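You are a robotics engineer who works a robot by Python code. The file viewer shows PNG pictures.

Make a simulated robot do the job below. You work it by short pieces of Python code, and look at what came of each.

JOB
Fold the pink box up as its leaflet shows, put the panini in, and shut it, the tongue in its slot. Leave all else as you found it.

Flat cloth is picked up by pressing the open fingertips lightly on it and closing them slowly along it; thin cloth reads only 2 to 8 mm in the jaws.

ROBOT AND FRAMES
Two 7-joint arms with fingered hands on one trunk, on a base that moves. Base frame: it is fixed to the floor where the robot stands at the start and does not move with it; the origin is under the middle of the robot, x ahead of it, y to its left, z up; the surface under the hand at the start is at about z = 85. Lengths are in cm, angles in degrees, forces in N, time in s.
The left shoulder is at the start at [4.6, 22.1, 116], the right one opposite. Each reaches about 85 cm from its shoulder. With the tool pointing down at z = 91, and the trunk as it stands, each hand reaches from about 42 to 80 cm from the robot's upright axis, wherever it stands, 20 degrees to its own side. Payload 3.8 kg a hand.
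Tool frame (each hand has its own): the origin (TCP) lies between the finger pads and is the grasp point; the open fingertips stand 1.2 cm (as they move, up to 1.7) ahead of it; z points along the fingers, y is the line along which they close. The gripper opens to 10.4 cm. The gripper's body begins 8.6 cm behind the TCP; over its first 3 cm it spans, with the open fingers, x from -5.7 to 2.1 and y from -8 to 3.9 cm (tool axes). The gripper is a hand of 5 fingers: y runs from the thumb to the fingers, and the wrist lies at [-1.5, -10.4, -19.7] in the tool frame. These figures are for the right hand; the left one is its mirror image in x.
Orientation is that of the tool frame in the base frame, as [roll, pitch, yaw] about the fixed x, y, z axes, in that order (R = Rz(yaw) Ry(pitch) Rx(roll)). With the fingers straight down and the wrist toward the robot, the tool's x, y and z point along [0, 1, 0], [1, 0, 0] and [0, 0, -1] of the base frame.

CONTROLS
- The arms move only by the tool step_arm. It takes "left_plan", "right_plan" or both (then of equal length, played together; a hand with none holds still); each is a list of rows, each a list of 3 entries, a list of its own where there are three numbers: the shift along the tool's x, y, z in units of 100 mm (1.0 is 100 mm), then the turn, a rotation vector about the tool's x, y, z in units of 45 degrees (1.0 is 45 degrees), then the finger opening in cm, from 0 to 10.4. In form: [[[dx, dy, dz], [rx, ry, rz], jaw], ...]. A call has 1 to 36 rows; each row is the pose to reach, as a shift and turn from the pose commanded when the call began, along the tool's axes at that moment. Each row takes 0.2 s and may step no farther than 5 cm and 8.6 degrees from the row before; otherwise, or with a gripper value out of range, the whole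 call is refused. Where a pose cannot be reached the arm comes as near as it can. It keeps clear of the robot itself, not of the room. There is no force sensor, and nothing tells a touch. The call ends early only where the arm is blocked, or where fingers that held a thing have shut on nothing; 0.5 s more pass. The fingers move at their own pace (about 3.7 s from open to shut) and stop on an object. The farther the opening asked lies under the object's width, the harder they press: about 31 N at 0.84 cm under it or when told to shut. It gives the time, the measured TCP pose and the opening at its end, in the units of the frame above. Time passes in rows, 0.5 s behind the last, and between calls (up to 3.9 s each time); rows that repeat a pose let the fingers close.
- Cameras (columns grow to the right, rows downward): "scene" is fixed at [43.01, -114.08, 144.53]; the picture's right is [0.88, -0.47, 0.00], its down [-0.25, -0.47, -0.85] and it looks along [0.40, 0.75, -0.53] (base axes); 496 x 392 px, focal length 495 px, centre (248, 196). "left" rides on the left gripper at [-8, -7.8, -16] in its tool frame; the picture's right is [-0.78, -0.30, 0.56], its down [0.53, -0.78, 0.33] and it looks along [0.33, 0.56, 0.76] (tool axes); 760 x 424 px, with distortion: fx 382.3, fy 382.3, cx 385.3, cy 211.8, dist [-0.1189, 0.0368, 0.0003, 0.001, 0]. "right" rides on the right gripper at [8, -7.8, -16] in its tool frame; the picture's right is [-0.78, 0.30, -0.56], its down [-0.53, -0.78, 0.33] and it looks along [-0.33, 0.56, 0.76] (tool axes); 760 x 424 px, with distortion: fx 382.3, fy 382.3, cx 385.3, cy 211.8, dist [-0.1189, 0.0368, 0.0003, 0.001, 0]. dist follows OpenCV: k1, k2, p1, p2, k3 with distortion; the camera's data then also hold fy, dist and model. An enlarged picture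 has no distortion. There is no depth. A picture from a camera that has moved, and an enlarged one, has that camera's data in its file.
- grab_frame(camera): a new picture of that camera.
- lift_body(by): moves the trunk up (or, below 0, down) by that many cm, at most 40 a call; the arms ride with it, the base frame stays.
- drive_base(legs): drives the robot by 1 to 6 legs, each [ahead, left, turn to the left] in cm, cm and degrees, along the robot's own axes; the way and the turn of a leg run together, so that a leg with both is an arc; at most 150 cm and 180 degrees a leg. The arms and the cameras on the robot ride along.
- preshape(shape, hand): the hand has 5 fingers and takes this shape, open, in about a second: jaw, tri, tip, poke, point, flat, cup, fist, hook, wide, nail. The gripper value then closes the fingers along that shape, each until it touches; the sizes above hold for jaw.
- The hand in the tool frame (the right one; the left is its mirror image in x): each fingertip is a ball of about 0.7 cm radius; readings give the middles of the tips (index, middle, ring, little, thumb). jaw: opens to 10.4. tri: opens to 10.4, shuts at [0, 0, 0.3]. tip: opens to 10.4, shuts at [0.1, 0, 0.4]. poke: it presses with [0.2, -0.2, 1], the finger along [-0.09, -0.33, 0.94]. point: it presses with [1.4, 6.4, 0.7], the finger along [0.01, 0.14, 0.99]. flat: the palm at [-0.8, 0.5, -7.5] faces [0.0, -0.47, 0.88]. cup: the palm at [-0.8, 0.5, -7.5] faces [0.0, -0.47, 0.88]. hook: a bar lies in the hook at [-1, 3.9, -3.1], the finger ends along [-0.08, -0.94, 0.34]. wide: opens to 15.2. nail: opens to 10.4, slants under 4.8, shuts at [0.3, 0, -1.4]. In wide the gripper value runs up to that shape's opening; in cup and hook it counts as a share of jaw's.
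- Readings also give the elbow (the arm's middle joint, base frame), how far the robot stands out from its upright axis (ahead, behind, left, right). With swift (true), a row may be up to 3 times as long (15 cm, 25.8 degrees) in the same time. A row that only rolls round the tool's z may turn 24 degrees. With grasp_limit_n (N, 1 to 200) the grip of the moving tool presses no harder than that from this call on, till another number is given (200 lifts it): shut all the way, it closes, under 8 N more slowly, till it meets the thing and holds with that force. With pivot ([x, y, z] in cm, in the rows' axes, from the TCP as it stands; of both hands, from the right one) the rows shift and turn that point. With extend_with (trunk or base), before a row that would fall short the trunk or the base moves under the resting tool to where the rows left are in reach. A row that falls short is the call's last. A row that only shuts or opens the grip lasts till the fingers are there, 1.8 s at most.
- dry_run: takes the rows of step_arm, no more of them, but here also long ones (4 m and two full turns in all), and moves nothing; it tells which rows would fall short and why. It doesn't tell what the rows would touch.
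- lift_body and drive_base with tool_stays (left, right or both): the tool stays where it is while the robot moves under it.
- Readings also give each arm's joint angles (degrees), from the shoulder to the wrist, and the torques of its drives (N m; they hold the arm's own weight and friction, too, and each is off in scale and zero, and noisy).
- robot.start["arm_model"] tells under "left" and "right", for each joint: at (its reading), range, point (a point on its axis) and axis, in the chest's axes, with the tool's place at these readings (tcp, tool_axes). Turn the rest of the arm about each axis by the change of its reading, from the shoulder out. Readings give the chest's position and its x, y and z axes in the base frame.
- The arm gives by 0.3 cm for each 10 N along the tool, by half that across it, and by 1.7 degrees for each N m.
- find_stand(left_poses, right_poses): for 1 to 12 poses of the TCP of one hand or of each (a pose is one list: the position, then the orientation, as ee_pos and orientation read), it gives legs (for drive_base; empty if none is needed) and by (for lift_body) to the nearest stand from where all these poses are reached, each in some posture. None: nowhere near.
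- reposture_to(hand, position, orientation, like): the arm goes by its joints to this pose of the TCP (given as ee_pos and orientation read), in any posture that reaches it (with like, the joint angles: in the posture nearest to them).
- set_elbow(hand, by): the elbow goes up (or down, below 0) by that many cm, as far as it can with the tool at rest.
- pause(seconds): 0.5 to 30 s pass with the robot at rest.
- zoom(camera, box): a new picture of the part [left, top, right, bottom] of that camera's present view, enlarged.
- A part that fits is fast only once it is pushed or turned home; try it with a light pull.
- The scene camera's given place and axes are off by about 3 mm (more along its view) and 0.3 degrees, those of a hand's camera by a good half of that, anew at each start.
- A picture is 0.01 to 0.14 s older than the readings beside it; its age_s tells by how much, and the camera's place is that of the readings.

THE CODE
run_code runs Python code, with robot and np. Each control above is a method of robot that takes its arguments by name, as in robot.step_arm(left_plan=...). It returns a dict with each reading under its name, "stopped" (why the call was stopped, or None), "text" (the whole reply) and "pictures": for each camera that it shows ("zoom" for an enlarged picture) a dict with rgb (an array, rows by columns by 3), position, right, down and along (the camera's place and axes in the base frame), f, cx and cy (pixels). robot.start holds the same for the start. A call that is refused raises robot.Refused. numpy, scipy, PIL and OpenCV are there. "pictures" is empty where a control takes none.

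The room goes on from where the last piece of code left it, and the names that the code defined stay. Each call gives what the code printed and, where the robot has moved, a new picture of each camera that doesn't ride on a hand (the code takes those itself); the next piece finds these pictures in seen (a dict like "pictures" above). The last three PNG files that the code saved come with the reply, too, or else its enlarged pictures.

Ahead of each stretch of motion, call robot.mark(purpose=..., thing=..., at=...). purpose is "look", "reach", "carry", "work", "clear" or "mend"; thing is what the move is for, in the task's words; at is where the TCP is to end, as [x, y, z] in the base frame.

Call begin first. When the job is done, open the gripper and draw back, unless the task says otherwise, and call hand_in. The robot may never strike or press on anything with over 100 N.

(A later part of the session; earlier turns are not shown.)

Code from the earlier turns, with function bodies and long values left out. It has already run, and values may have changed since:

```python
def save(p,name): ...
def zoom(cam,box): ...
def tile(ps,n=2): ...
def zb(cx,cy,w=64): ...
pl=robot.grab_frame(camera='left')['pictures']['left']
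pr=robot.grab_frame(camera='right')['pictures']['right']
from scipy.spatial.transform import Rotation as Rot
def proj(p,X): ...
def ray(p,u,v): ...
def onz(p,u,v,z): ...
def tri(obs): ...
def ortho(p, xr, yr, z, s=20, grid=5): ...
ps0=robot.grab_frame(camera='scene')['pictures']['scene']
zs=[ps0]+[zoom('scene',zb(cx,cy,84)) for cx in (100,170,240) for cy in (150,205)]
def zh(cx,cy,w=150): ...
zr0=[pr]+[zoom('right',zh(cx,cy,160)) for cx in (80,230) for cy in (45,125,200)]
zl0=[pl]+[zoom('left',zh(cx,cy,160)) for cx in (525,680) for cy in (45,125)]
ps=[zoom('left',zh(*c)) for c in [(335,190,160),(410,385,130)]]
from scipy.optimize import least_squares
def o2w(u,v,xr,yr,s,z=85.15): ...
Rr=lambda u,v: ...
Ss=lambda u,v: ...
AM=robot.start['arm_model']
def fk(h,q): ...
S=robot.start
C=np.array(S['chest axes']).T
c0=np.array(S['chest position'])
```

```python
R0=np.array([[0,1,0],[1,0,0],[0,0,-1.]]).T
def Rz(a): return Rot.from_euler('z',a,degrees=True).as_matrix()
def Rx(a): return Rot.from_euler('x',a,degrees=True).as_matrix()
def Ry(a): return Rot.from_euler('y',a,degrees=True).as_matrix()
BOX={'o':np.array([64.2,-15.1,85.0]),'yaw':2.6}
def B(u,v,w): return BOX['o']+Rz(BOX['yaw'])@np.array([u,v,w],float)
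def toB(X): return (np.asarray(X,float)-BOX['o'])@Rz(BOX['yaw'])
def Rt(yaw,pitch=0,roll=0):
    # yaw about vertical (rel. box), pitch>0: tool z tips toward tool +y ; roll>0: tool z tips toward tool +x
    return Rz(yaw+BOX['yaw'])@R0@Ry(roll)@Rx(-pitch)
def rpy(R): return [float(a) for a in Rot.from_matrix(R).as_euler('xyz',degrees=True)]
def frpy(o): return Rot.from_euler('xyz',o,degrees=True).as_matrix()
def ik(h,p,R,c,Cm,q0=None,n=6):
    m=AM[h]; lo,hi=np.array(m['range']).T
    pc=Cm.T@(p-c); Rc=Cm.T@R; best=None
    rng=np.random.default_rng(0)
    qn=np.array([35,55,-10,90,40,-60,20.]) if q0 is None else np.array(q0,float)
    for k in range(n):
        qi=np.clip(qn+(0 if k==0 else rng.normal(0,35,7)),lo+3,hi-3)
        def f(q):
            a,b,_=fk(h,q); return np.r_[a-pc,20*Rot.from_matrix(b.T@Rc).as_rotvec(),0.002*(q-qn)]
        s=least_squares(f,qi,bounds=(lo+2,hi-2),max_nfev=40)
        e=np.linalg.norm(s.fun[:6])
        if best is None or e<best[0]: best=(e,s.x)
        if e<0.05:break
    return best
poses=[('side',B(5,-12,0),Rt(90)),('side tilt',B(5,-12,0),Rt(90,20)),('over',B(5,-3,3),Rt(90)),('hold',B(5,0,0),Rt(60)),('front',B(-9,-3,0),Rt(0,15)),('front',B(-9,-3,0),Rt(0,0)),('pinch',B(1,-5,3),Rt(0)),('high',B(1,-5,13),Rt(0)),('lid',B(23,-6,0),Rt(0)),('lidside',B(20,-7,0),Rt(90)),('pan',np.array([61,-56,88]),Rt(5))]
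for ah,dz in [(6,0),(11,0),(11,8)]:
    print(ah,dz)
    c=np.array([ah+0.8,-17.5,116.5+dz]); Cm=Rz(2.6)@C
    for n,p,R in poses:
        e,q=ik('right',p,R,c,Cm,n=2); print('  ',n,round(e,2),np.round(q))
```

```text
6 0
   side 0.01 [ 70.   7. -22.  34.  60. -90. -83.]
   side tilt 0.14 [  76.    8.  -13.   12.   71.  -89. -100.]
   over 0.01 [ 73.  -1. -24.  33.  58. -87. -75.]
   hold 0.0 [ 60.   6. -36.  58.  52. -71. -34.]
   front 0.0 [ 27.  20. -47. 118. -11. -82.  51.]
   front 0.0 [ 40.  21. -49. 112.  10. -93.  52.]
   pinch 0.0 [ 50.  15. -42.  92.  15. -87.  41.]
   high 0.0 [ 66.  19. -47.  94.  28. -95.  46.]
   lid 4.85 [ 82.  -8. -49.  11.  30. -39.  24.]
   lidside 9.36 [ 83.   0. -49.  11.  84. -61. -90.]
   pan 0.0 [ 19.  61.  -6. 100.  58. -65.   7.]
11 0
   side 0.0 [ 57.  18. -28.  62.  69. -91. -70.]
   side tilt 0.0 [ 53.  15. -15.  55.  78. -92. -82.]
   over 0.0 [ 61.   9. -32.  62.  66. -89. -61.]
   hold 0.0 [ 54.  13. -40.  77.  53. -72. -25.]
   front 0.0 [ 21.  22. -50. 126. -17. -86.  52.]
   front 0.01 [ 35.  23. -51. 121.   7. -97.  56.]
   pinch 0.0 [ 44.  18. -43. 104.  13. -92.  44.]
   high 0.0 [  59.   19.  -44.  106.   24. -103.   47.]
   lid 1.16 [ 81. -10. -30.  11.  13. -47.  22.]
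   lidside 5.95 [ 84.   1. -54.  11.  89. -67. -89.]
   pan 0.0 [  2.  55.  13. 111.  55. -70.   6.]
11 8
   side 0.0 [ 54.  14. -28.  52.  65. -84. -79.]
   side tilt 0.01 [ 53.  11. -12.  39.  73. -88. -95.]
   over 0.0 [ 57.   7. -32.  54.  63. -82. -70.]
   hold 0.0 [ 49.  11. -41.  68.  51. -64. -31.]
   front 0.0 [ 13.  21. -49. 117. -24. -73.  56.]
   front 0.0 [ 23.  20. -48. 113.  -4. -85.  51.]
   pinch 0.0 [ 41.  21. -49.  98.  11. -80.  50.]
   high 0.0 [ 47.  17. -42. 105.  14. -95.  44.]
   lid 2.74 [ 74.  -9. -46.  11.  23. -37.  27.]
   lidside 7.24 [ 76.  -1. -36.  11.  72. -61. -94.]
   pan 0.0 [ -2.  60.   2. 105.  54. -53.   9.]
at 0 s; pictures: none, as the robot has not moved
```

```python
robot.mark(purpose='reach',thing='pink box',at=[61,-6,98.5])
r=robot.drive_base(legs=[[13,-15,0]]); print(r['stopped'])
r=robot.preshape(shape='nail',hand='left')
r=robot.preshape(shape='nail',hand='right'); print(r['text'])
LAST=r
pl=robot.grab_frame(camera='left')['pictures']['left']; pr=robot.grab_frame(camera='right')['pictures']['right']
tile([pl,pr],1).save('c.png')
```

```text
None
t: 4.1
left_ee_pos: [60.87, -5.91, 98.57]
left_orientation: [-180.0, 0.1, 89.9]
left_gripper_width: 10.41
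left_shape: nail
left_fingertips: [[0.1, 5.78, 0.24], [0.91, -0.39, -4.64], [2.54, -0.64, -5.49], [3.71, -0.74, -6.05], [-0.04, -6.05, 0.23]]
left_joint angles: [38.5, 6.0, -23.8, 122.9, 3.4, -115.2, 25.8]
left_joint torques: [11.06, -1.21, 2.77, 4.04, -0.21, 0.59, 0.05]
left_elbow: [34.65, 8.87, 92.49]
right_ee_pos: [60.9, -52.88, 106.81]
right_orientation: [180.0, 0.0, 90.0]
right_gripper_width: 10.32
right_shape: nail
right_fingertips: [[0.21, 5.79, 0.32], [-0.95, -0.46, -4.21], [-2.54, -0.84, -5.03], [-3.57, -0.95, -5.56], [0.0, -5.83, 0.21]]
right_joint angles: [12.1, 101.6, 7.2, 114.3, 88.7, -62.8, 28.6]
right_joint torques: [7.45, 10.37, 7.89, -1.78, -0.25, 0.65, -0.05]
right_elbow: [19.8, -65.63, 122.66]
trunk travel left (down, up): [-23.7, 21.9]
robot x, y, heading: [12.72, -15.22, -0.2]
stands out: [54.8, 39.1, 35.1, 57.7]
chest position: [13.34, -15.18, 116.47]
chest axes: [[0.9919, 0.0001, -0.1271], [-0.0001, 1.0, 0.0001], [0.1271, -0.0001, 0.9919]]
at 4 s; pictures: scene, c.png
```

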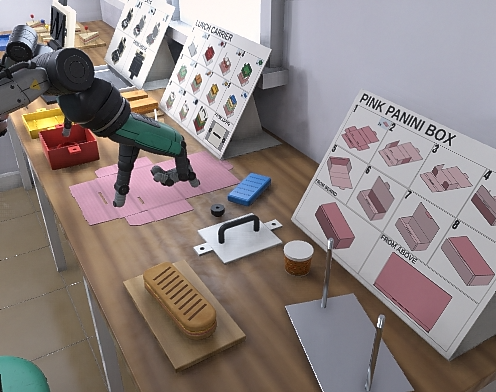

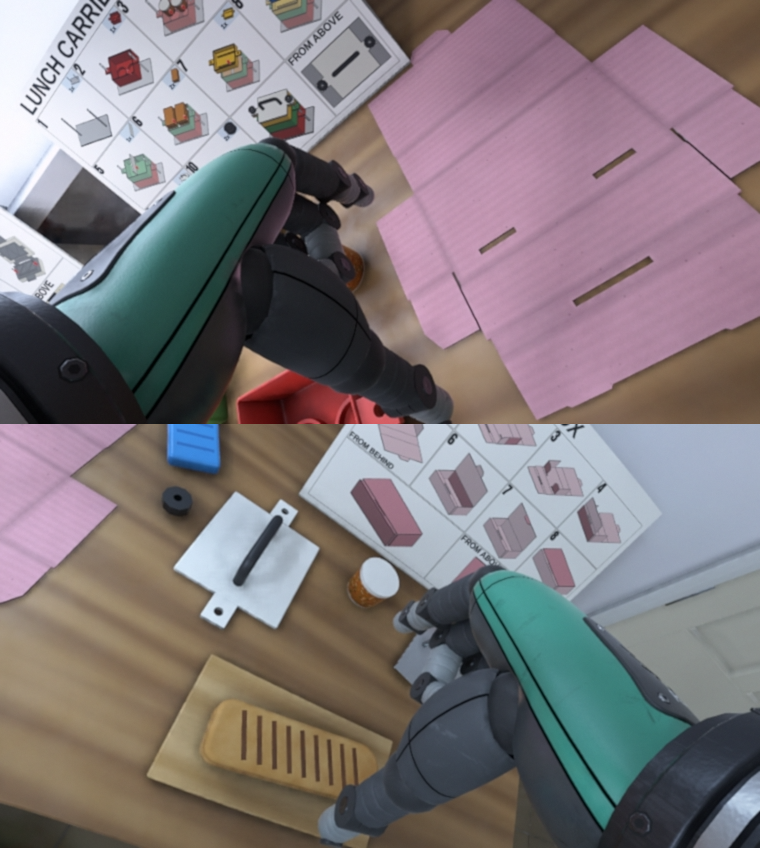

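```python
zl1=[pl]+[zoom('left',zh(cx,cy,160)) for cx in (440,570,680) for cy in (45,125,205,285,370)]
zr1=[pr]+[zoom('right',zh(cx,cy,160)) for cx,cy in ((80,45),(80,135),(250,300),(330,330),(220,150),(260,100),(220,200))]
ortho(zl1,(51,93),(-32,0+2),85.15,28,1).save('a.png')
ps=[zoom('scene',zb(*c)) for c in [(160,165,110),(110,120,220)]]
tile(ps).save('b.png')
```

```text
at 4 s; pictures: a.png, b.png
```

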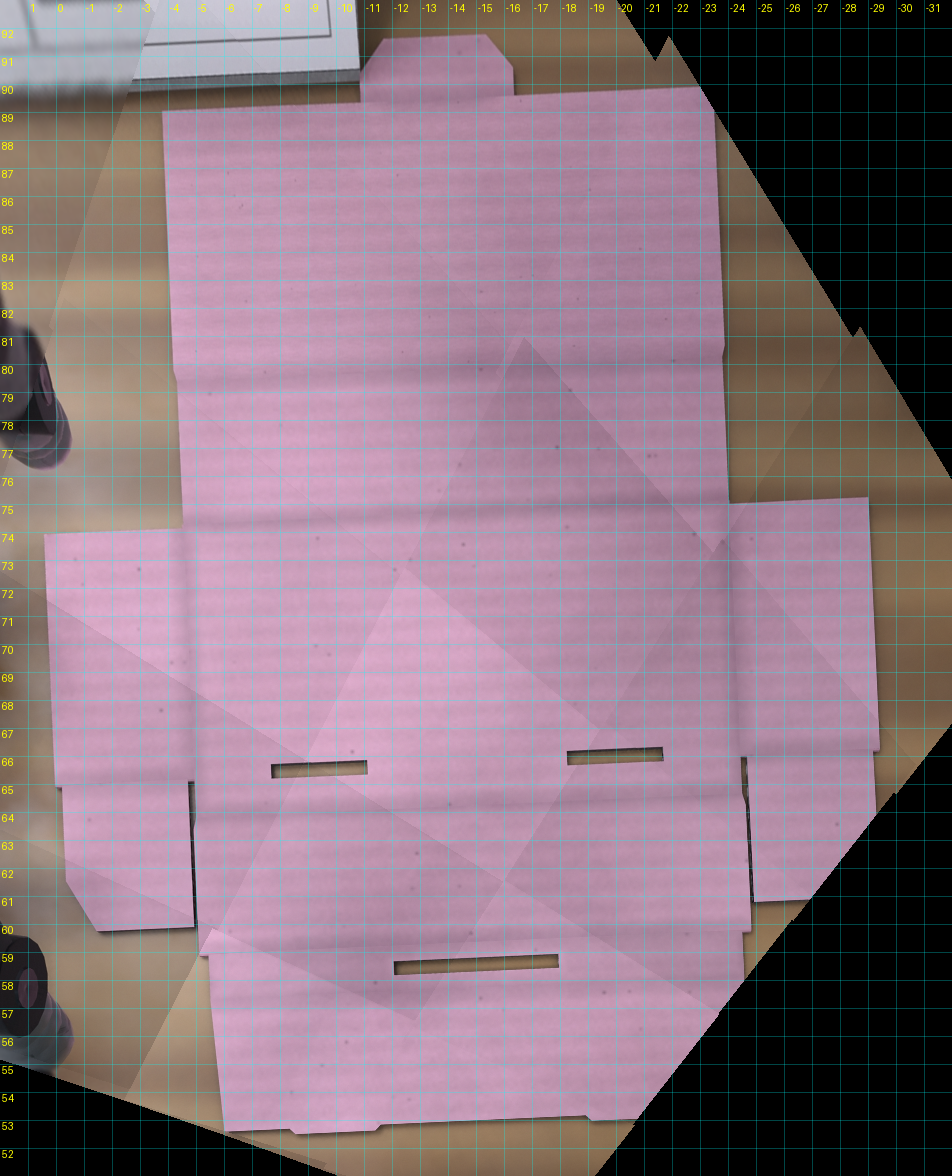

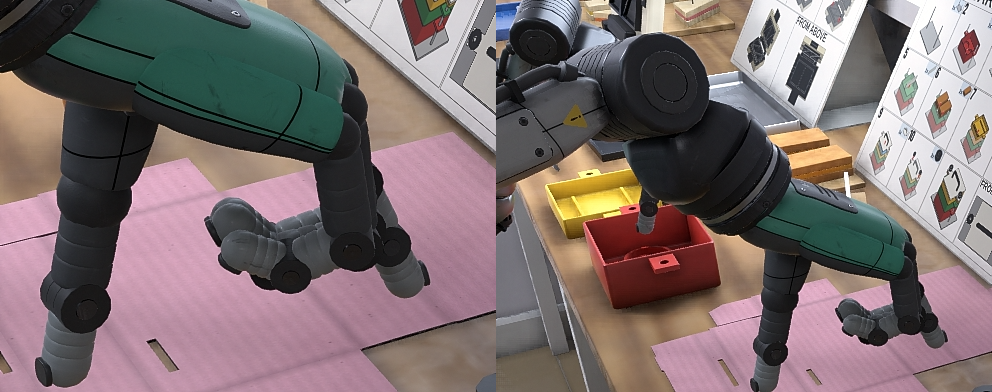

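```python
oR0=dict(rbo=(1081,67),rbi=(906,76),rfo=(1096,388),rc1=(1093,507),rc2=(1061,573),rei=(937,580),rft=(934,617),riw=(922,840),rs1=(701,389),rs2=(822,383.5),rs3=(702,407.5),rs4=(823,401.5),ls1=(328.5,407.5),ls2=(449,402),ls3=(329.5,425.5),ls4=(450,420),ts1=(483.5,655.5),ts2=(690,646),ts3=(484.5,673),ts4=(691,663.5))
oL0=dict(lbo=(39.5,100),lbi=(217,92),lfo=(53,426),lc1=(67,546),lc2=(106,610),lei=(231,604),lft=(237.5,642),liw=(270,867),ls1=(330.5,395.5),ls2=(454,389.5),ls3=(331.5,413.5),ls4=(455,407.5),ts1=(488.5,649),ts2=(700,639.5),ts3=(489.5,667),ts4=(700.5,657))
oL1=dict(lbo=(44,535),lbi=(183,528.5),lfo=(55.5,786),lc1=(66,880),lc2=(97,930),lei=(194,926),lft=(199,955),liw=(225,1131),ls1=(271,764.5),ls2=(367,760),ls3=(272,778.5),ls4=(367.5,774),rs1=(566.5,751),rs2=(663,746.5),rs3=(567.5,765.5),rs4=(663.5,761),ts1=(394,961),ts2=(558,953.5),ts3=(394.5,975),ts4=(559,967.5),rbo=(868,497.5),rbi=(729,504),rfo=(879,750),rei=(754,901),rft=(751,931),ll=(163,112),tbl=(361,102),tbr=(514,95.5),ttl=(384,39),ttr=(486,35))
oS=dict(lbo=(51,557),lbi=(186,551),lfo=(62,802),lc1=(72,894),lc2=(102,942),lft=(200,966),liw=(222,1135),ls1=(267,780),ls2=(360,776),ls3=(268,794),ls4=(360,789.5),rs1=(552,767.5),rs2=(645,763),rs3=(553,781),rs4=(645,777),ts1=(384,971.5),ts2=(543,964),ts3=(385,985),ts4=(543,977.5),rbo=(845,521),rbi=(711,527),rfo=(855,767),rc1=(852,859),rc2=(827,910),rei=(732,914),rft=(729,943),riw=(719,1114),ll=(167,146),lr=(699,121),tbl=(360,137),tbr=(507,130),ttl=(381,75),ttr=(481,70.5))
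ortho(zr1,(58,92),(-52,-20),85.15,28,1).save('a.png')
sets=[('right',0,zr0[0],oR0,((51,77),(-31,1),36)),('left',0,zl0[0],oL0,((51,77),(-31,1),36)),('left',1,zl1[0],oL1,((51,93),(-32,2),28)),('scene',0,ps0,oS,((51,93),(-32,0),28))]
def axes(p): return np.array([p['right'],p['down'],p['along']],float).T
def BA(sets,sf=0.01,sb=0.3):
    names=sorted({k for s in sets for k in s[3]}); obs=[]; P0={}
    for cam,st,p,o,g in sets:
        for k,(u,v) in o.items():
            X=o2w(u,v,*g); d=axes(p).T@(X-p['position']); obs.append((cam,st,p,names.index(k),d[:2]/d[2])); P0[k]=X[:2]
    ci={'left':0,'right':1,'scene':2}
    def f(x):
        cams=x[:21].reshape(3,7); z0=x[21]; db=x[22:25]; P=x[25:].reshape(-1,2); res=[]
        for cam,st,p,i,n in obs:
            c=cams[ci[cam]]; X=np.r_[P[i],z0]
            if st==0 and cam!='scene': X=Rz(db[2])@X+np.r_[db[:2],0]
            d=Rot.from_rotvec(np.radians(c[3:6])).as_matrix().T@(axes(p).T@(X-p['position'])-c[:3])
            res+=list((d[:2]/d[2]*(1+c[6])-n)*d[2]/0.025)
        for k,s in enumerate([.55,.55,1]):
            res+=list(cams[k]/np.array([.3*s,.3*s,.8*s,.3*s,.3*s,.3*s,sf]))
        res+=[(z0-85.15)/0.4]+list(db/sb)
        return np.array(res)
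    x0=np.r_[np.zeros(21),85.15,0,0,0,np.array([P0[k] for k in names]).ravel()]
    s=least_squares(f,x0); sd=np.sqrt(np.diag(np.linalg.inv(s.jac.T@s.jac)))
    print('cost',2*s.cost,len(s.fun)-len(x0)); print(np.round(s.x[:21].reshape(3,7)*[1,1,1,1,1,1,100],2),s.x[21],sd[21],s.x[22:25])
    return s.x,{k:s.x[25+2*i:27+2*i] for i,k in enumerate(names)}
x1,P1=BA(sets); x2,P2=BA(sets,1e-4); x3,P3=BA(sets,0.01,0.03)
for k in P1: print(k,P1[k],P2[k],P3[k])
```

```text
cost 43.041015355054256 130
[[ 0.13  0.08  0.41 -0.01 -0.    0.05 -0.38]
 [ 0.01 -0.02 -0.28 -0.07 -0.16  0.17  0.28]
 [ 0.16 -0.27  0.2   0.39 -0.18  0.    0.15]] 85.33901003589912 0.23234154250082278 [ 0.06 -0.17 -0.06]
cost 44.12315192772319 130
[[ 0.13  0.09  0.32  0.04 -0.09  0.04 -0.  ]
 [ 0.03 -0.04 -0.18 -0.05 -0.17  0.19  0.  ]
 [ 0.12 -0.26  0.25  0.4  -0.13 -0.02  0.  ]] 85.30962895337413 0.2202469914368365 [ 0.08 -0.18 -0.06]
cost 50.552062551036066 130
[[ 0.25  0.04  0.25 -0.07 -0.05 -0.05 -0.23]
 [-0.07 -0.07 -0.22  0.   -0.21  0.06  0.08]
 [ 0.12 -0.42  0.49  0.41 -0.32 -0.07  0.56]] 85.62096970005197 0.1741816647447535 [-0.02 -0.03 -0.04]
lbi [73.83 -4.65] [73.9  -4.59] [73.56 -4.84]
lbo [73.6   0.22] [73.67  0.28] [73.32 -0.02]
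lc1 [61.46 -0.55] [61.51 -0.5 ] [61.29 -0.8 ]
lc2 [59.71 -1.62] [59.76 -1.58] [59.56 -1.87]
lei [59.87 -5.02] [59.91 -4.98] [59.72 -5.24]
lfo [64.76 -0.17] [64.81 -0.12] [64.56 -0.42]
lft [58.84 -5.21] [58.89 -5.16] [58.7  -5.43]
liw [52.7 -6.1] [52.74 -6.06] [52.62 -6.32]
ll [88.45 -3.95] [88.54 -3.88] [88.04 -4.11]
lr [ 89.31 -23.31] [ 89.41 -23.26] [ 88.95 -23.3 ]
ls1 [65.54 -7.73] [65.59 -7.69] [65.35 -7.92]
ls2 [ 65.69 -11.1 ] [ 65.74 -11.05] [ 65.51 -11.25]
ls3 [65.04 -7.76] [65.1  -7.72] [64.86 -7.95]
ls4 [ 65.2  -11.12] [ 65.25 -11.08] [ 65.02 -11.27]
rbi [ 74.66 -23.81] [ 74.73 -23.78] [ 74.43 -23.84]
rbo [ 74.88 -28.68] [ 74.95 -28.65] [ 74.66 -28.66]
rc1 [ 62.71 -28.99] [ 62.75 -28.97] [ 62.59 -29.  ]
rc2 [ 60.88 -28.1 ] [ 60.92 -28.07] [ 60.77 -28.12]
rei [ 60.72 -24.65] [ 60.76 -24.63] [ 60.61 -24.7 ]
rfo [ 66.02 -29.06] [ 66.07 -29.04] [ 65.87 -29.06]
rft [ 59.68 -24.56] [ 59.72 -24.53] [ 59.57 -24.61]
riw [ 53.5  -24.22] [ 53.54 -24.2 ] [ 53.45 -24.29]
rs1 [ 66.  -18.1] [ 66.05 -18.07] [ 65.83 -18.19]
rs2 [ 66.16 -21.47] [ 66.21 -21.44] [ 65.99 -21.54]
rs3 [ 65.5  -18.13] [ 65.55 -18.1 ] [ 65.33 -18.23]
rs4 [ 65.65 -21.49] [ 65.7  -21.46] [ 65.49 -21.56]
tbl [ 88.78 -10.93] [ 88.87 -10.86] [ 88.39 -11.02]
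tbr [ 89.01 -16.3 ] [ 89.1  -16.24] [ 88.63 -16.34]
ts1 [ 58.64 -12.04] [ 58.68 -12.  ] [ 58.52 -12.2 ]
ts2 [ 58.9  -17.79] [ 58.94 -17.76] [ 58.79 -17.91]
ts3 [ 58.15 -12.06] [ 58.19 -12.03] [ 58.03 -12.23]
ts4 [ 58.41 -17.81] [ 58.45 -17.79] [ 58.3  -17.93]
ttl [ 91.   -11.73] [ 91.1  -11.66] [ 90.59 -11.81]
ttr [ 91.16 -15.32] [ 91.26 -15.26] [ 90.76 -15.37]
at 4 s; pictures: a.png
```

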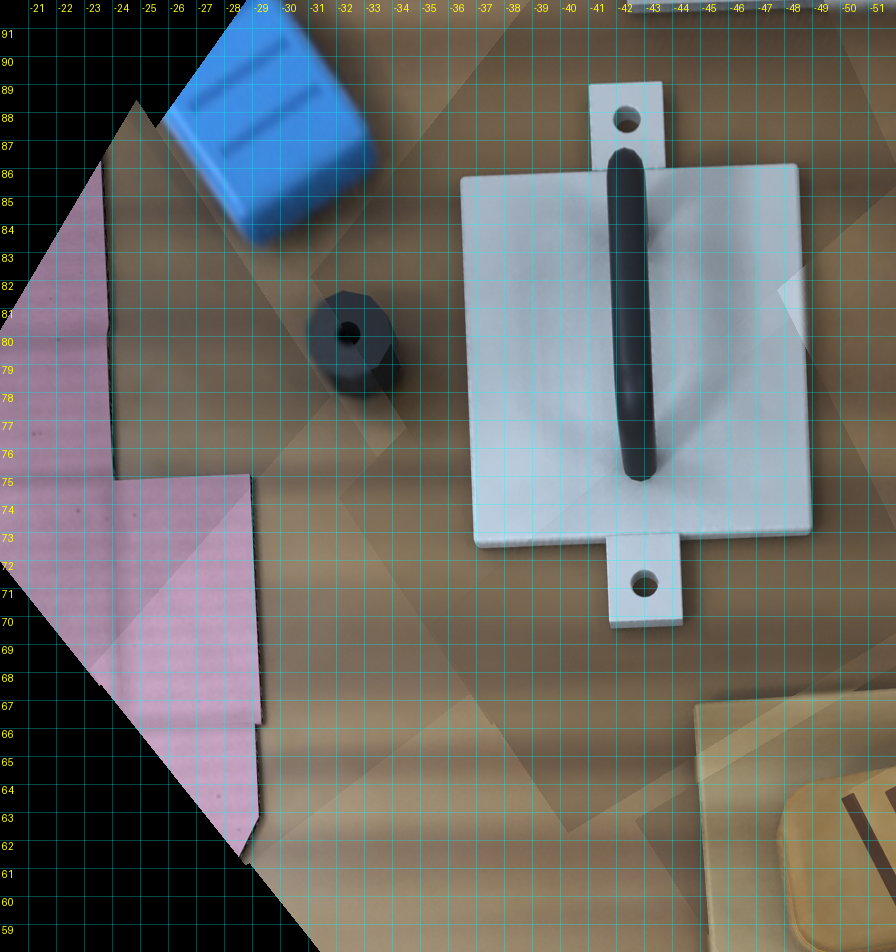

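```python
from scipy.spatial.transform import Slerp
from scipy.interpolate import PchipInterpolator
BOX={'o':np.array([63.95,-14.72,85.2]),'yaw':2.52}
CMD={h:[np.array(LAST[h+'_ee_pos'],float),R0.copy(),10.4] for h in('left','right')}
def meas(h,r=None):
    r=r or LAST; return np.array(r[h+'_ee_pos'],float),frpy(r[h+'_orientation'])
def tips(h,r=None):
    r=r or LAST; p,R=meas(h,r); return p+np.array(r[h+'_fingertips'])@R.T
def path(h,wps,start=None):
    # wps: list of (nrows,p,R,jaw); None keeps. smooth (pchip) through the waypoints
    p,R,j=start or CMD[h]; T=[0];P=[p];Rs=[R];J=[j]
    for n,a,b,c in wps:
        T.append(T[-1]+n);P.append(P[-1] if a is None else np.asarray(a,float));Rs.append(Rs[-1] if b is None else b);J.append(J[-1] if c is None else c)
    Te=[-1]+T+[T[-1]+1]; t=np.arange(1,T[-1]+1)
    Pp=PchipInterpolator(Te,np.array([P[0]]+P+[P[-1]]))(t)
    Pl=np.array([np.interp(t,T,np.array(P)[:,k]) for k in range(3)]).T
    Pi=0.5*Pp+0.5*Pl
    Ri=Slerp(T,Rot.from_matrix(np.array(Rs)))(t).as_matrix(); Ji=np.interp(t,T,J)
    return [(Pi[k],Ri[k],float(Ji[k])) for k in range(len(t))]
def rows(h,tr):
    p0,Rc,_=CMD[h]
    return [[[float(a) for a in Rc.T@(p-p0)/10],[float(a) for a in np.degrees(Rot.from_matrix(Rc.T@R).as_rotvec())/45],float(j)] for p,R,j in tr]
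def steps(h,tr):
    a=[tuple(CMD[h])]+list(tr)
    return max(np.linalg.norm(y[0]-x[0]) for x,y in zip(a,a[1:])),max(np.degrees(Rot.from_matrix(x[1].T@y[1]).magnitude()) for x,y in zip(a,a[1:]))
def pad(L,Rr_):
    d={k:list(v) for k,v in(('left',L),('right',Rr_)) if v}
    n=max(len(v) for v in d.values())
    return {k:v+[v[-1]]*(n-len(v)) for k,v in d.items()},n
def dry(L=None,R=None):
    d,n=pad(L,R)
    for h in d: print(h,n,'rows, max step',np.round(steps(h,d[h]),1))
    idx=np.unique(np.linspace(0,n-1,min(n,36)).round().astype(int))
    r=robot.dry_run(**{h+'_plan':rows(h,[d[h][i] for i in idx]) for h in d}); print(r['text']); return r
LOG=[]
def show(hs=('left','right')):
    for h in hs:
        p,R=meas(h); print(h,'box',toB(p),'err',(p-CMD[h][0])@Rz(BOX['yaw']),'rot',np.degrees(Rot.from_matrix(CMD[h][1].T@R).as_rotvec()),'w',LAST[h+'_gripper_width'])
        ft=np.array(LAST[h+'_fingertips']); tb=toB(tips(h))
        print('   idx',ft[0],'th',ft[4],'| box idx',tb[0],'th',tb[4]); print('   q',np.array(LAST[h+'_joint angles']),'tq',np.array(LAST[h+'_joint torques']),'elb',LAST[h+'_elbow'])
def go(L=None,R=None,quiet=False,**kw):
    global LAST
    d,n=pad(L,R)
    for h in d:
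        s=steps(h,d[h]); assert s[0]<=5 and s[1]<=8.6,(h,s)
    for i in range(0,n,36):
        r=robot.step_arm(**{h+'_plan':rows(h,d[h][i:i+36]) for h in d},**kw); LAST=r
        for h in d: CMD[h]=list(d[h][i:i+36][-1])
        LOG.append(({h:list(CMD[h]) for h in CMD},{k:v for k,v in r.items() if k!='pictures'}))
        if r['stopped']:
            print('STOPPED',r['stopped']); print(r['text'][:600])
            for h in d: CMD[h][0],CMD[h][1]=meas(h)
            break
    if not quiet: print('t',r['t']); show()
    return r
def grab(c): return robot.grab_frame(camera=c)['pictures'][c]
def mark(purpose,thing,at): robot.mark(purpose=purpose,thing=thing,at=[float(a) for a in at])
L=path('left',[(16,B(5.5,3.5,2.5),Rt(-90),4.4)])
R=path('right',[(16,B(5.5,-13.8,2.5),Rt(90),4.4)])
dry(L,R)
```

```text
left 16 rows, max step [1.1 5.5]
right 16 rows, max step [2.5 5.8]
right hand would fall short: row 16 (row 16: joint 1, 2 at its end (1 is at the shoulder); short by 1.3 cm and 6.0 degrees; another posture of the arm reaches the last pose; with extend_with the robot looks for a place from which the rows are in reach)
left fingertips at the last pose, as now bent (base frame): [[69.4, -16.8, 87.5], [70.0, -10.6, 92.4], [71.6, -10.2, 93.2], [72.8, -10.0, 93.8], [68.9, -5.0, 87.5]]
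right fingertips at the last pose, as now bent (base frame): [[69.6, -22.5, 87.5], [70.9, -28.6, 92.0], [72.5, -28.9, 92.8], [73.6, -29.1, 93.3], [70.2, -34.2, 87.6]]
at 4 s; pictures: scene
```

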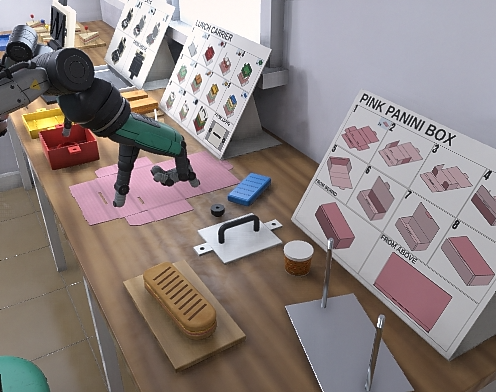

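```python
def chest(): return np.array(LAST['chest position'],float),np.array(LAST['chest axes'],float).T
def wfk(h,q):
    c,Cm=chest(); p,R,pts=fk(h,q); return Cm@p+c,Cm@R,pts@Cm.T+c
c,Cm=chest()
for q0 in ([57,18,-28,62,69,-91,-70],[45,35,0,62,69,-91,-70],[30,50,30,62,69,-91,-70],[60,45,-30,62,100,-91,-40]):
    e,q=ik('right',B(5.5,-17,10),Rt(85),c,Cm,q0,1); print(round(e,2),np.round(q),wfk('right',q)[2][3])
e,q=ik('right',B(5.5,-17,10),Rt(85),c,Cm,[57,30,-28,62,80,-91,-60],1);print(q); qR=q
qs=np.array(LAST['right_joint angles'])
for s in np.linspace(0,1,6):
    p,R_,pts=wfk('right',qs+(q-qs)*s); print(p,pts[3],pts[5])
```

```text
0.0 [  62.   23.  -24.   70.   73. -101.  -61.] [ 41.24 -47.63 102.57]
0.0 [  61.   19.  -17.   70.   66. -105.  -63.] [ 41.38 -45.82 101.58]
0.0 [  60.   16.  -13.   70.   62. -108.  -64.] [ 41.46 -44.7  101.11]
0.0 [ 69.  32. -41.  70.  88. -92. -60.] [ 40.99 -51.23 105.77]
[ 64.72  27.17 -30.91  70.16  79.4  -97.49 -60.41]
[ 60.76 -52.95 106.96] [ 19.69 -65.81 122.44] [ 50.31 -54.44 126.67]
[ 61.48 -57.13 103.92] [ 20.59 -66.43 115.13] [ 51.81 -60.52 123.8 ]
[ 63.14 -56.36  99.29] [ 24.06 -64.89 108.71] [ 55.19 -62.64 119.23]
[ 65.83 -50.9   95.46] [ 29.42 -61.31 104.31] [ 60.49 -60.02 115.17]
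[ 68.59 -42.03  93.99] [ 35.54 -55.96 102.62] [ 66.48 -52.82 113.47]
[ 70.19 -31.46  95.2 ] [ 41.12 -49.25 103.77] [ 71.24 -41.96 114.92]
at 4 s; pictures: none, as the robot has not moved
```

```python
def repost(h,p,R,like):
    global LAST
    r=robot.reposture_to(hand=h,position=[float(a) for a in p],orientation=rpy(R),like=[float(a) for a in like]); LAST=r
    if r['stopped']: print('STOPPED',r['stopped']); CMD[h][0],CMD[h][1]=meas(h)
    else: CMD[h][0],CMD[h][1]=np.array(p,float),R
    return r
mark('reach','pink box, right side wall',B(5.5,-13.8,2))
r=repost('right',B(5.0,-17,11.5),Rt(85),qR); show(['right'])
if not r['stopped']:
    L=path('left',[(14,B(5.5,3.5,2),Rt(-90),4.4)])
    R=path('right',[(14,B(5.5,-13.8,2),Rt(90),4.4)])
    d=dry(L,R)
    if 'short' not in d['text']: go(L,R)
pl=grab('left');pr=grab('right'); tile([pl,pr],1).save('c.png')
```

```text
right box [  5.   -16.94  11.36] err [ 0.    0.06 -0.14] rot [-0.2   0.1  -0.08] w 10.39
   idx [0.03 5.83 0.25] th [-0.06 -5.95  0.23] | box idx [  5.47 -11.12  11.13] th [  4.55 -22.87  11.11]
   q [ 65.4  27.9 -30.5  72.   80.5 -98.8 -58.6] tq [15.52  2.2   5.21  4.71  0.76  0.4   0.06] elb [41.14, -49.54, 104.12]
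left 14 rows, max step [1.3 6.2]
right 14 rows, max step [0.9 0.4]
every row is in reach
left fingertips at the last pose, as now bent (base frame): [[69.4, -16.8, 87.0], [70.0, -10.6, 91.9], [71.6, -10.2, 92.7], [72.8, -10.0, 93.3], [68.9, -5.0, 87.0]]
right fingertips at the last pose, as now bent (base frame): [[69.8, -22.5, 87.0], [71.0, -28.6, 91.9], [72.6, -28.9, 92.7], [73.7, -28.9, 93.3], [70.3, -34.3, 87.0]]
t 10.2
left box [5.48 3.61 2.03] err [-0.02  0.11  0.03] rot [ 0.1  -0.2   0.12] w 4.39
   idx [-0.18  3.02 -1.47] th [-0.05 -3.03 -1.54] | box idx [5.3  0.59 3.5 ] th [5.45 6.64 3.58]
   q [ 56.2  12.1 -31.2  70.2  64.6 -89.7 -56.9] tq [15.32  0.42  4.71  5.82  0.59  0.36  0.11] elb [40.62, 11.5, 98.92]
right box [  5.51 -13.84   1.79] err [ 0.01 -0.04 -0.21] rot [-0.1   0.3   0.22] w 4.38
   idx [ 0.13  3.06 -1.34] th [ 0.15 -2.99 -1.48] | box idx [  5.4  -10.78   3.14] th [  5.35 -16.83   3.27]
   q [ 60.1  23.  -34.6  65.1  77.1 -91.8 -68.6] tq [16.03  1.76  4.86  5.2   0.78  0.16  0.04] elb [40.56, -47.09, 100.84]
at 10 s; pictures: scene, c.png
```

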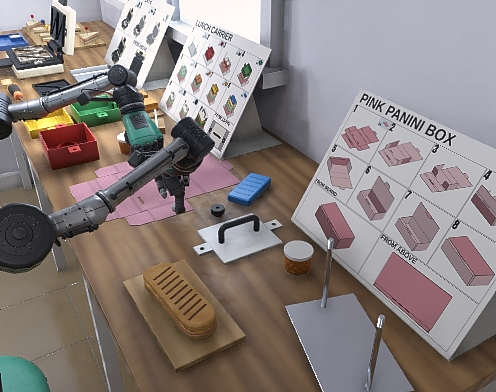

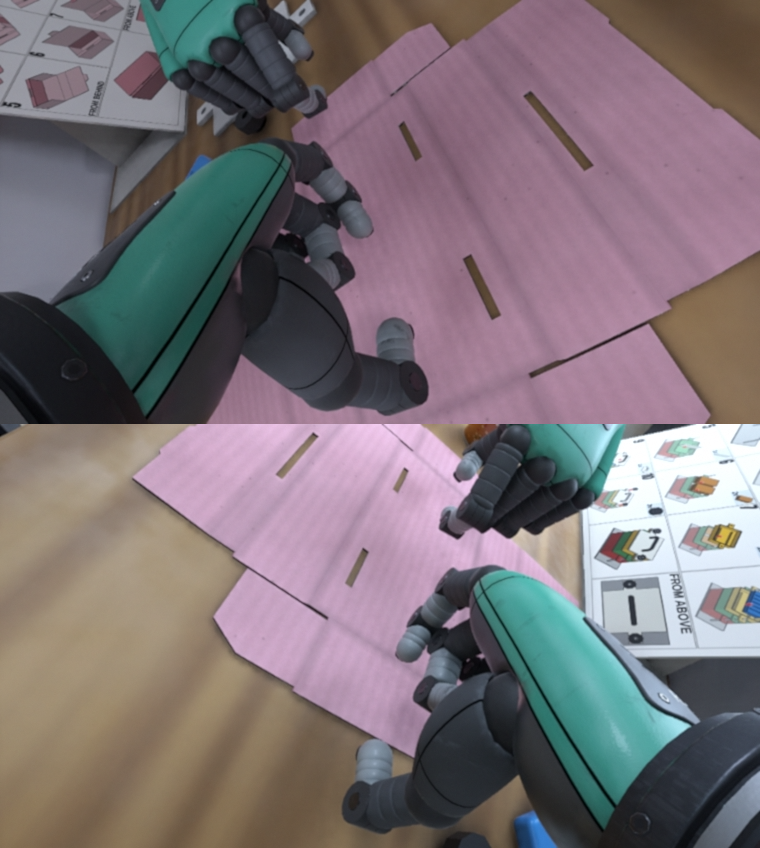

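```python
def zat(cam,X,w,p=None):
    p=p or grab(cam); u,v=proj(p,X); H,W=p['rgb'].shape[:2]; h=w*H/W
    u=min(max(u,w/2),W-w/2); v=min(max(v,h/2),H-h/2)
    return zoom(cam,[float(u-w/2),float(v-h/2),float(u+w/2),float(v+h/2)])
tr_=tips('right'); tl_=tips('left')
za=zat('scene',tr_[4]+[0,2,0],50); zb_=zat('scene',tr_[4]+[0,2,3],100)
tile([za,zb_]).save('a.png')
z1=zat('right',tr_[4],127,pr); z2=zat('right',tr_[0],127,pr); tile([z1,z2],1).save('b.png')
z3=zat('left',(tr_[4]+tr_[0])/2,190,pl); z4=zat('left',tl_[4],127,pl); tile([z3,z4],1).save('c.png')
print(proj(za,tr_),proj(z1,tr_[4]),proj(z2,tr_[0]),proj(z3,tr_),proj(z4,tl_[4]))
zl2=[pl]+[zoom('left',zh(cx,cy,170)) for cx in (390,540,675) for cy in (48,130,212,294,376)]
zr2=[pr]+[zoom('right',zh(cx,cy,170)) for cx in (210,360) for cy in (48,130,212,294)]
```

```text
[[172.68 115.33]
 [267.77  39.18]
 [339.12  -8.82]
 [388.95 -44.69]
 [281.69 241.65]] [382.01 206.16] [379.07 209.89] [[422.06 314.93]
 [220.52 139.57]
 [124.08 153.67]
 [ 55.16 165.26]
 [360.16 135.11]] [378.8  206.65]
at 10 s; pictures: a.png, b.png, c.png
```

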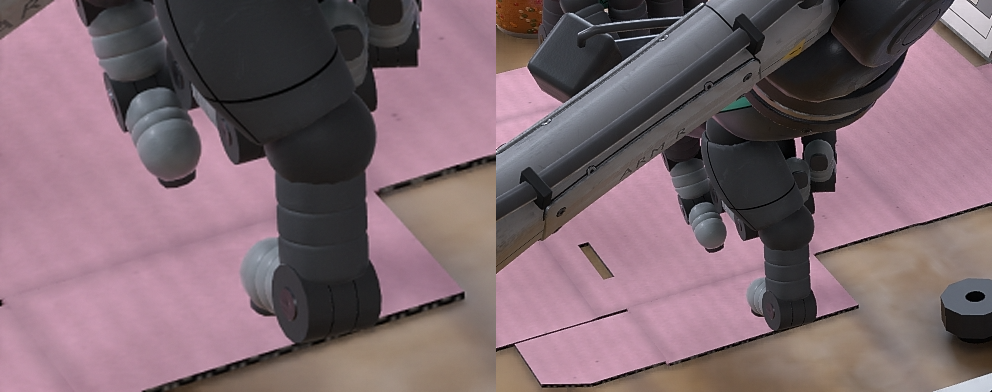

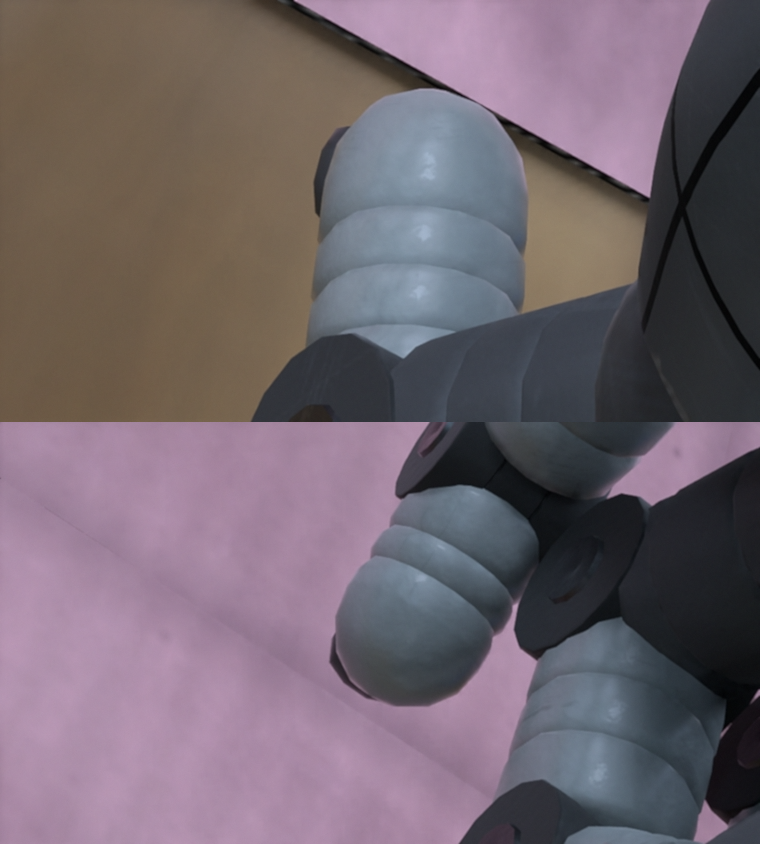

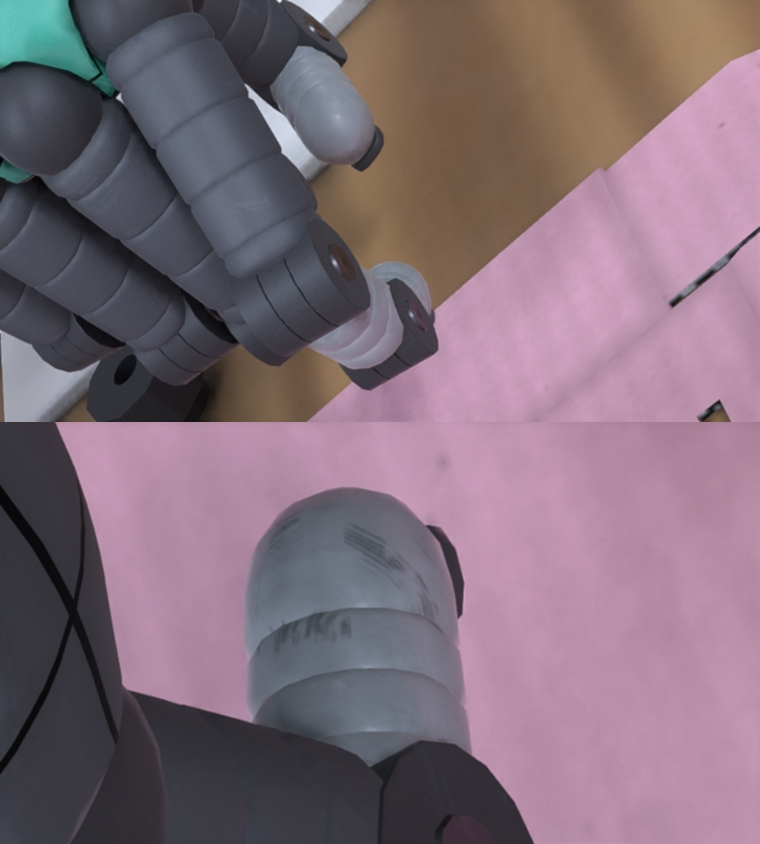

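```python
ortho(zl2,(51,77),(-31,1),85.15,36,0).save('a.png')
ortho(zr2,(51,77),(-31,1),85.15,36,0).save('b.png')
ST2=dict(LAST)
```

```text
at 10 s; pictures: a.png, b.png
```

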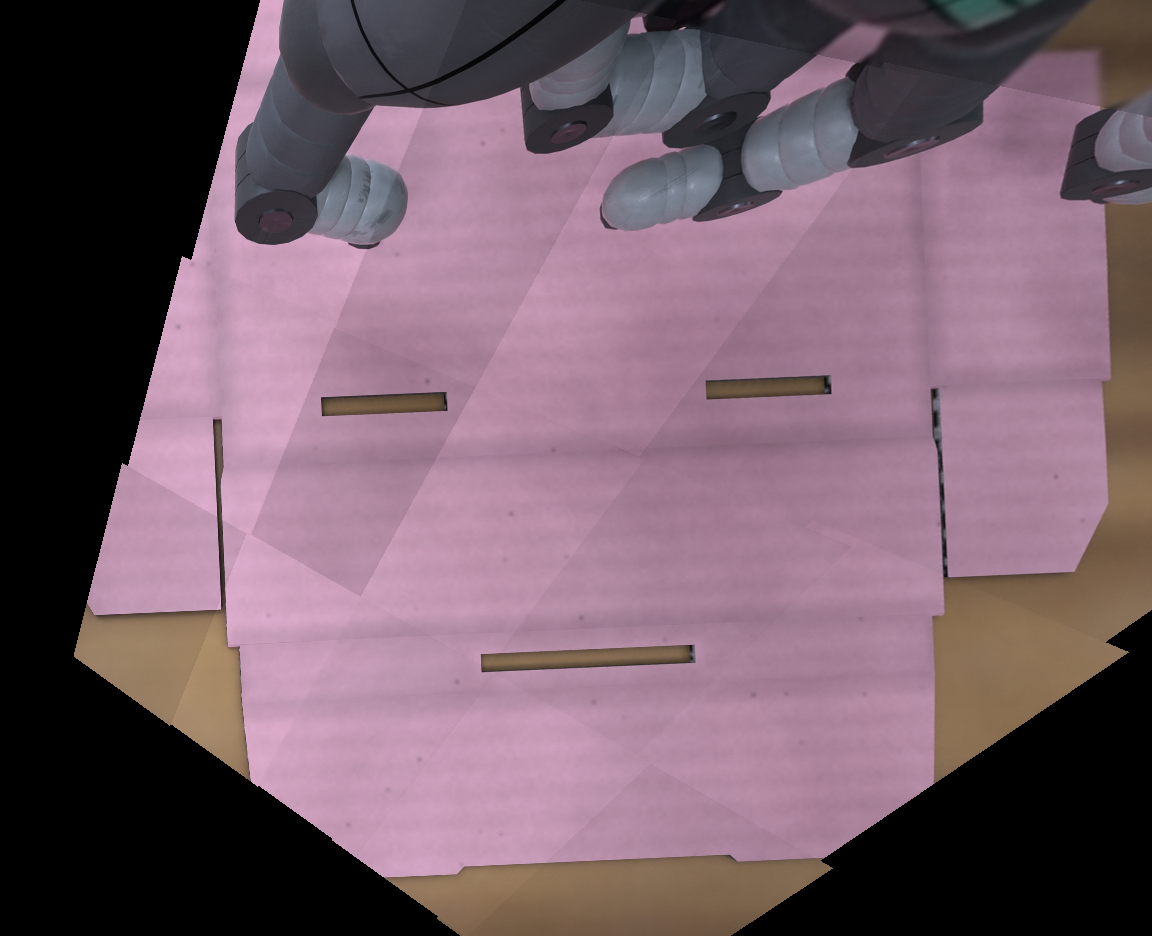

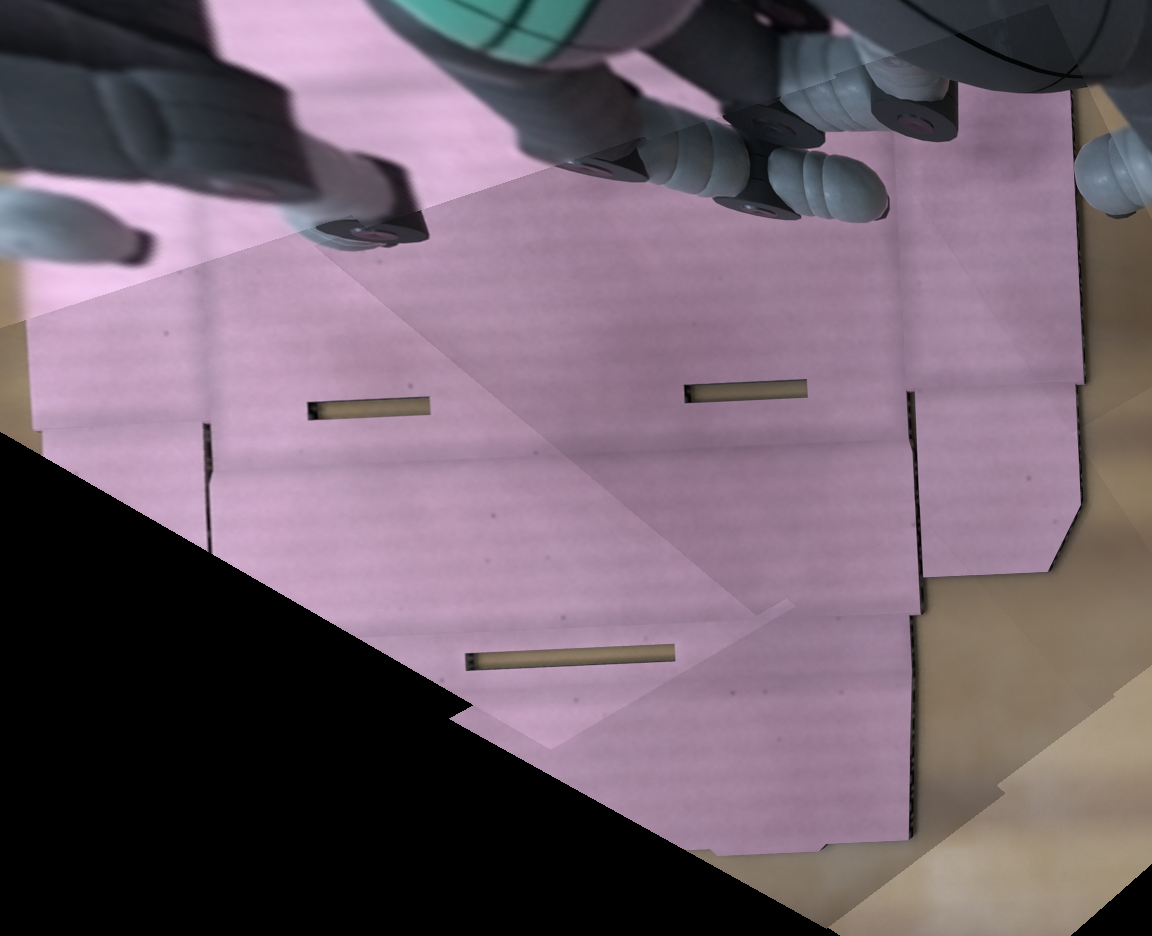

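```python
oL2=dict(lc2=(94,614),lei=(221,608.5),lft=(228,646),ls1=(320.5,397.5),ls2=(446.5,392),ls3=(321.5,416),ls4=(447.5,410.5),rs1=(706,380.5),rs2=(830.5,375),rs3=(707,399),rs4=(831.5,393.5),ts1=(481,654),ts2=(694.5,644.5),ts3=(482,672),ts4=(695.5,662.5),rfo=(1110,380),rc1=(1108,504),rc2=(1074,571.5),rei=(947,577),rft=(944,614.5))
oR2=dict(lfo=(34,430),ls1=(307,402),ls2=(430,396.5),ls3=(308,420.5),ls4=(431,415),rs1=(683.5,385),rs2=(807,379),rs3=(684.5,403.5),rs4=(807.5,397.5),ts1=(465,653),ts2=(675,643.5),ts3=(466,671),ts4=(675.5,661.5),rfo=(1081,383.5),rc1=(1080,504),rc2=(1048,571),rei=(923,577),rft=(919.5,614.5),riw=(908.5,840))
ortho(zr1,(58,92),(-52,-20),85.15,28,1)
oR1=dict(rbo=(250,474.5),rbi=(114,480.5),rfo=(261,723),rc1=(259,817))
sets+=[('left',1,zl2[0],oL2,((51,77),(-31,1),36)),('right',1,zr2[0],oR2,((51,77),(-31,1),36)),('right',1,zr1[0],oR1,((58,92),(-52,-20),28))]
def BA(sets,sf=0.003,sb=0.3,zp=(85.15,0.4)):
    names=sorted({k for s in sets for k in s[3]}); obs=[]; P0={}; nv=len(sets)
    for vi,(cam,st,p,o,g) in enumerate(sets):
        for k,(u,v) in o.items():
            X=o2w(u,v,*g); d=axes(p).T@(X-p['position']); obs.append((cam,st,p,names.index(k),d[:2]/d[2],vi)); P0[k]=X[:2]
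    ci={'left':0,'right':1,'scene':2}
    def f(x):
        cams=x[:21].reshape(3,7); z0=x[21]; db=x[22:25]; V=x[25:25+6*nv].reshape(-1,6); P=x[25+6*nv:].reshape(-1,2); res=[]
        Rv=[Rot.from_rotvec(np.radians(cams[ci[s[0]]][3:6]+V[i][3:])).as_matrix() for i,s in enumerate(sets)]; Rb=Rz(db[2])
        for cam,st,p,i,n,vi in obs:
            c=cams[ci[cam]]; X=np.r_[P[i],z0]
            if st==0 and cam!='scene': X=Rb@X+np.r_[db[:2],0]
            d=Rv[vi].T@(axes(p).T@(X-p['position'])-c[:3]-V[vi][:3])
            res+=list((d[:2]/d[2]*(1+c[6])-n)*d[2]/0.02)
        for k,s in enumerate([.55,.55,1]):
            res+=list(cams[k]/np.array([.3*s,.3*s,.8*s,.3*s,.3*s,.3*s,sf]))
        res+=[(z0-zp[0])/zp[1]]+list(db/sb)+list((V/[.05,.05,.05,.08,.08,.08]).ravel())
        return np.array(res)
    x0=np.r_[np.zeros(21),85.15,0,0,0,np.zeros(6*nv),np.array([P0[k] for k in names]).ravel()]
    s=least_squares(f,x0); sd=np.sqrt(np.diag(np.linalg.inv(s.jac.T@s.jac)))
    print('cost',2*s.cost,len(s.fun)-len(x0)); print(np.round(s.x[:21].reshape(3,7)*[1,1,1,1,1,1,100],2),s.x[21],sd[21],s.x[22:25]); print(s.x[25:25+6*nv].reshape(-1,6))
    o=25+6*nv
    return s.x,{k:s.x[o+2*i:o+2+2*i] for i,k in enumerate(names)}
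x1,P1=BA(sets)
d=P1['lbo']-P1['rbo']; yaw=np.degrees(np.arctan2(-d[0],d[1])); print(yaw)
mid=(P1['ls1']+P1['ls2']+P1['ls3']+P1['ls4']+P1['rs1']+P1['rs2']+P1['rs3']+P1['rs4'])/8
BOX={'o':np.r_[mid,x1[21]-0.16]-Rz(yaw)@[1.68,0,0],'yaw':yaw}; print(BOX)
for k in P1: print(k,toB(np.r_[P1[k],x1[21]]))
```

```text
cost 82.79590220040537 216
[[ 0.25 -0.06  0.29  0.11 -0.1  -0.    0.04]
 [-0.04 -0.05 -0.11  0.03 -0.08  0.19 -0.  ]
 [ 0.08 -0.38  0.33  0.34 -0.06 -0.03  0.05]] 85.47015363858563 0.14969128822764655 [-0.05 -0.03 -0.02]
[[ 0.02  0.   -0.02 -0.01 -0.03  0.03]
 [-0.   -0.    0.01 -0.09 -0.05  0.04]
 [ 0.02 -0.    0.01  0.07  0.02 -0.01]
 [ 0.   -0.01  0.    0.02 -0.   -0.  ]
 [ 0.   -0.   -0.02  0.04  0.   -0.03]
 [-0.02  0.    0.01  0.01  0.    0.02]
 [-0.   -0.01  0.01  0.01  0.   -0.01]]
2.5185116815682624
{'o': array([ 64.04, -14.89,  85.31]), 'yaw': np.float64(2.5185116815682624)}
lbi [10.32  9.56  0.16]
lbo [10.32 14.41  0.16]
lc1 [-1.82 14.17  0.16]
lc2 [-3.6  13.18  0.16]
lei [-3.6   9.79  0.16]
lfo [ 1.5  14.4   0.16]
lft [-4.63  9.64  0.16]
liw [-10.78   9.03   0.16]
ll [24.95  9.63  0.16]
lr [24.96 -9.68  0.16]
ls1 [1.93 6.85 0.16]
ls2 [1.93 3.49 0.16]
ls3 [1.43 6.85 0.16]
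ls4 [1.43 3.49 0.16]
rbi [10.32 -9.56  0.16]
rbo [ 10.32 -14.41   0.16]
rc1 [ -1.85 -14.17   0.16]
rc2 [ -3.63 -13.21   0.16]
rei [-3.63 -9.77  0.16]
rfo [  1.47 -14.39   0.16]
rft [-4.65 -9.63  0.16]
riw [-10.81  -9.04   0.16]
rs1 [ 1.93 -3.49  0.16]
rs2 [ 1.93 -6.85  0.16]
rs3 [ 1.43 -3.49  0.16]
rs4 [ 1.43 -6.85  0.16]
tbl [24.98  2.67  0.16]
tbr [24.97 -2.69  0.16]
ts1 [-5.14  2.87  0.16]
ts2 [-5.14 -2.87  0.16]
ts3 [-5.63  2.86  0.16]
ts4 [-5.62 -2.87  0.16]
ttl [27.16  1.77  0.16]
ttr [27.16 -1.81  0.16]
at 10 s; pictures: none, as the robot has not moved
```

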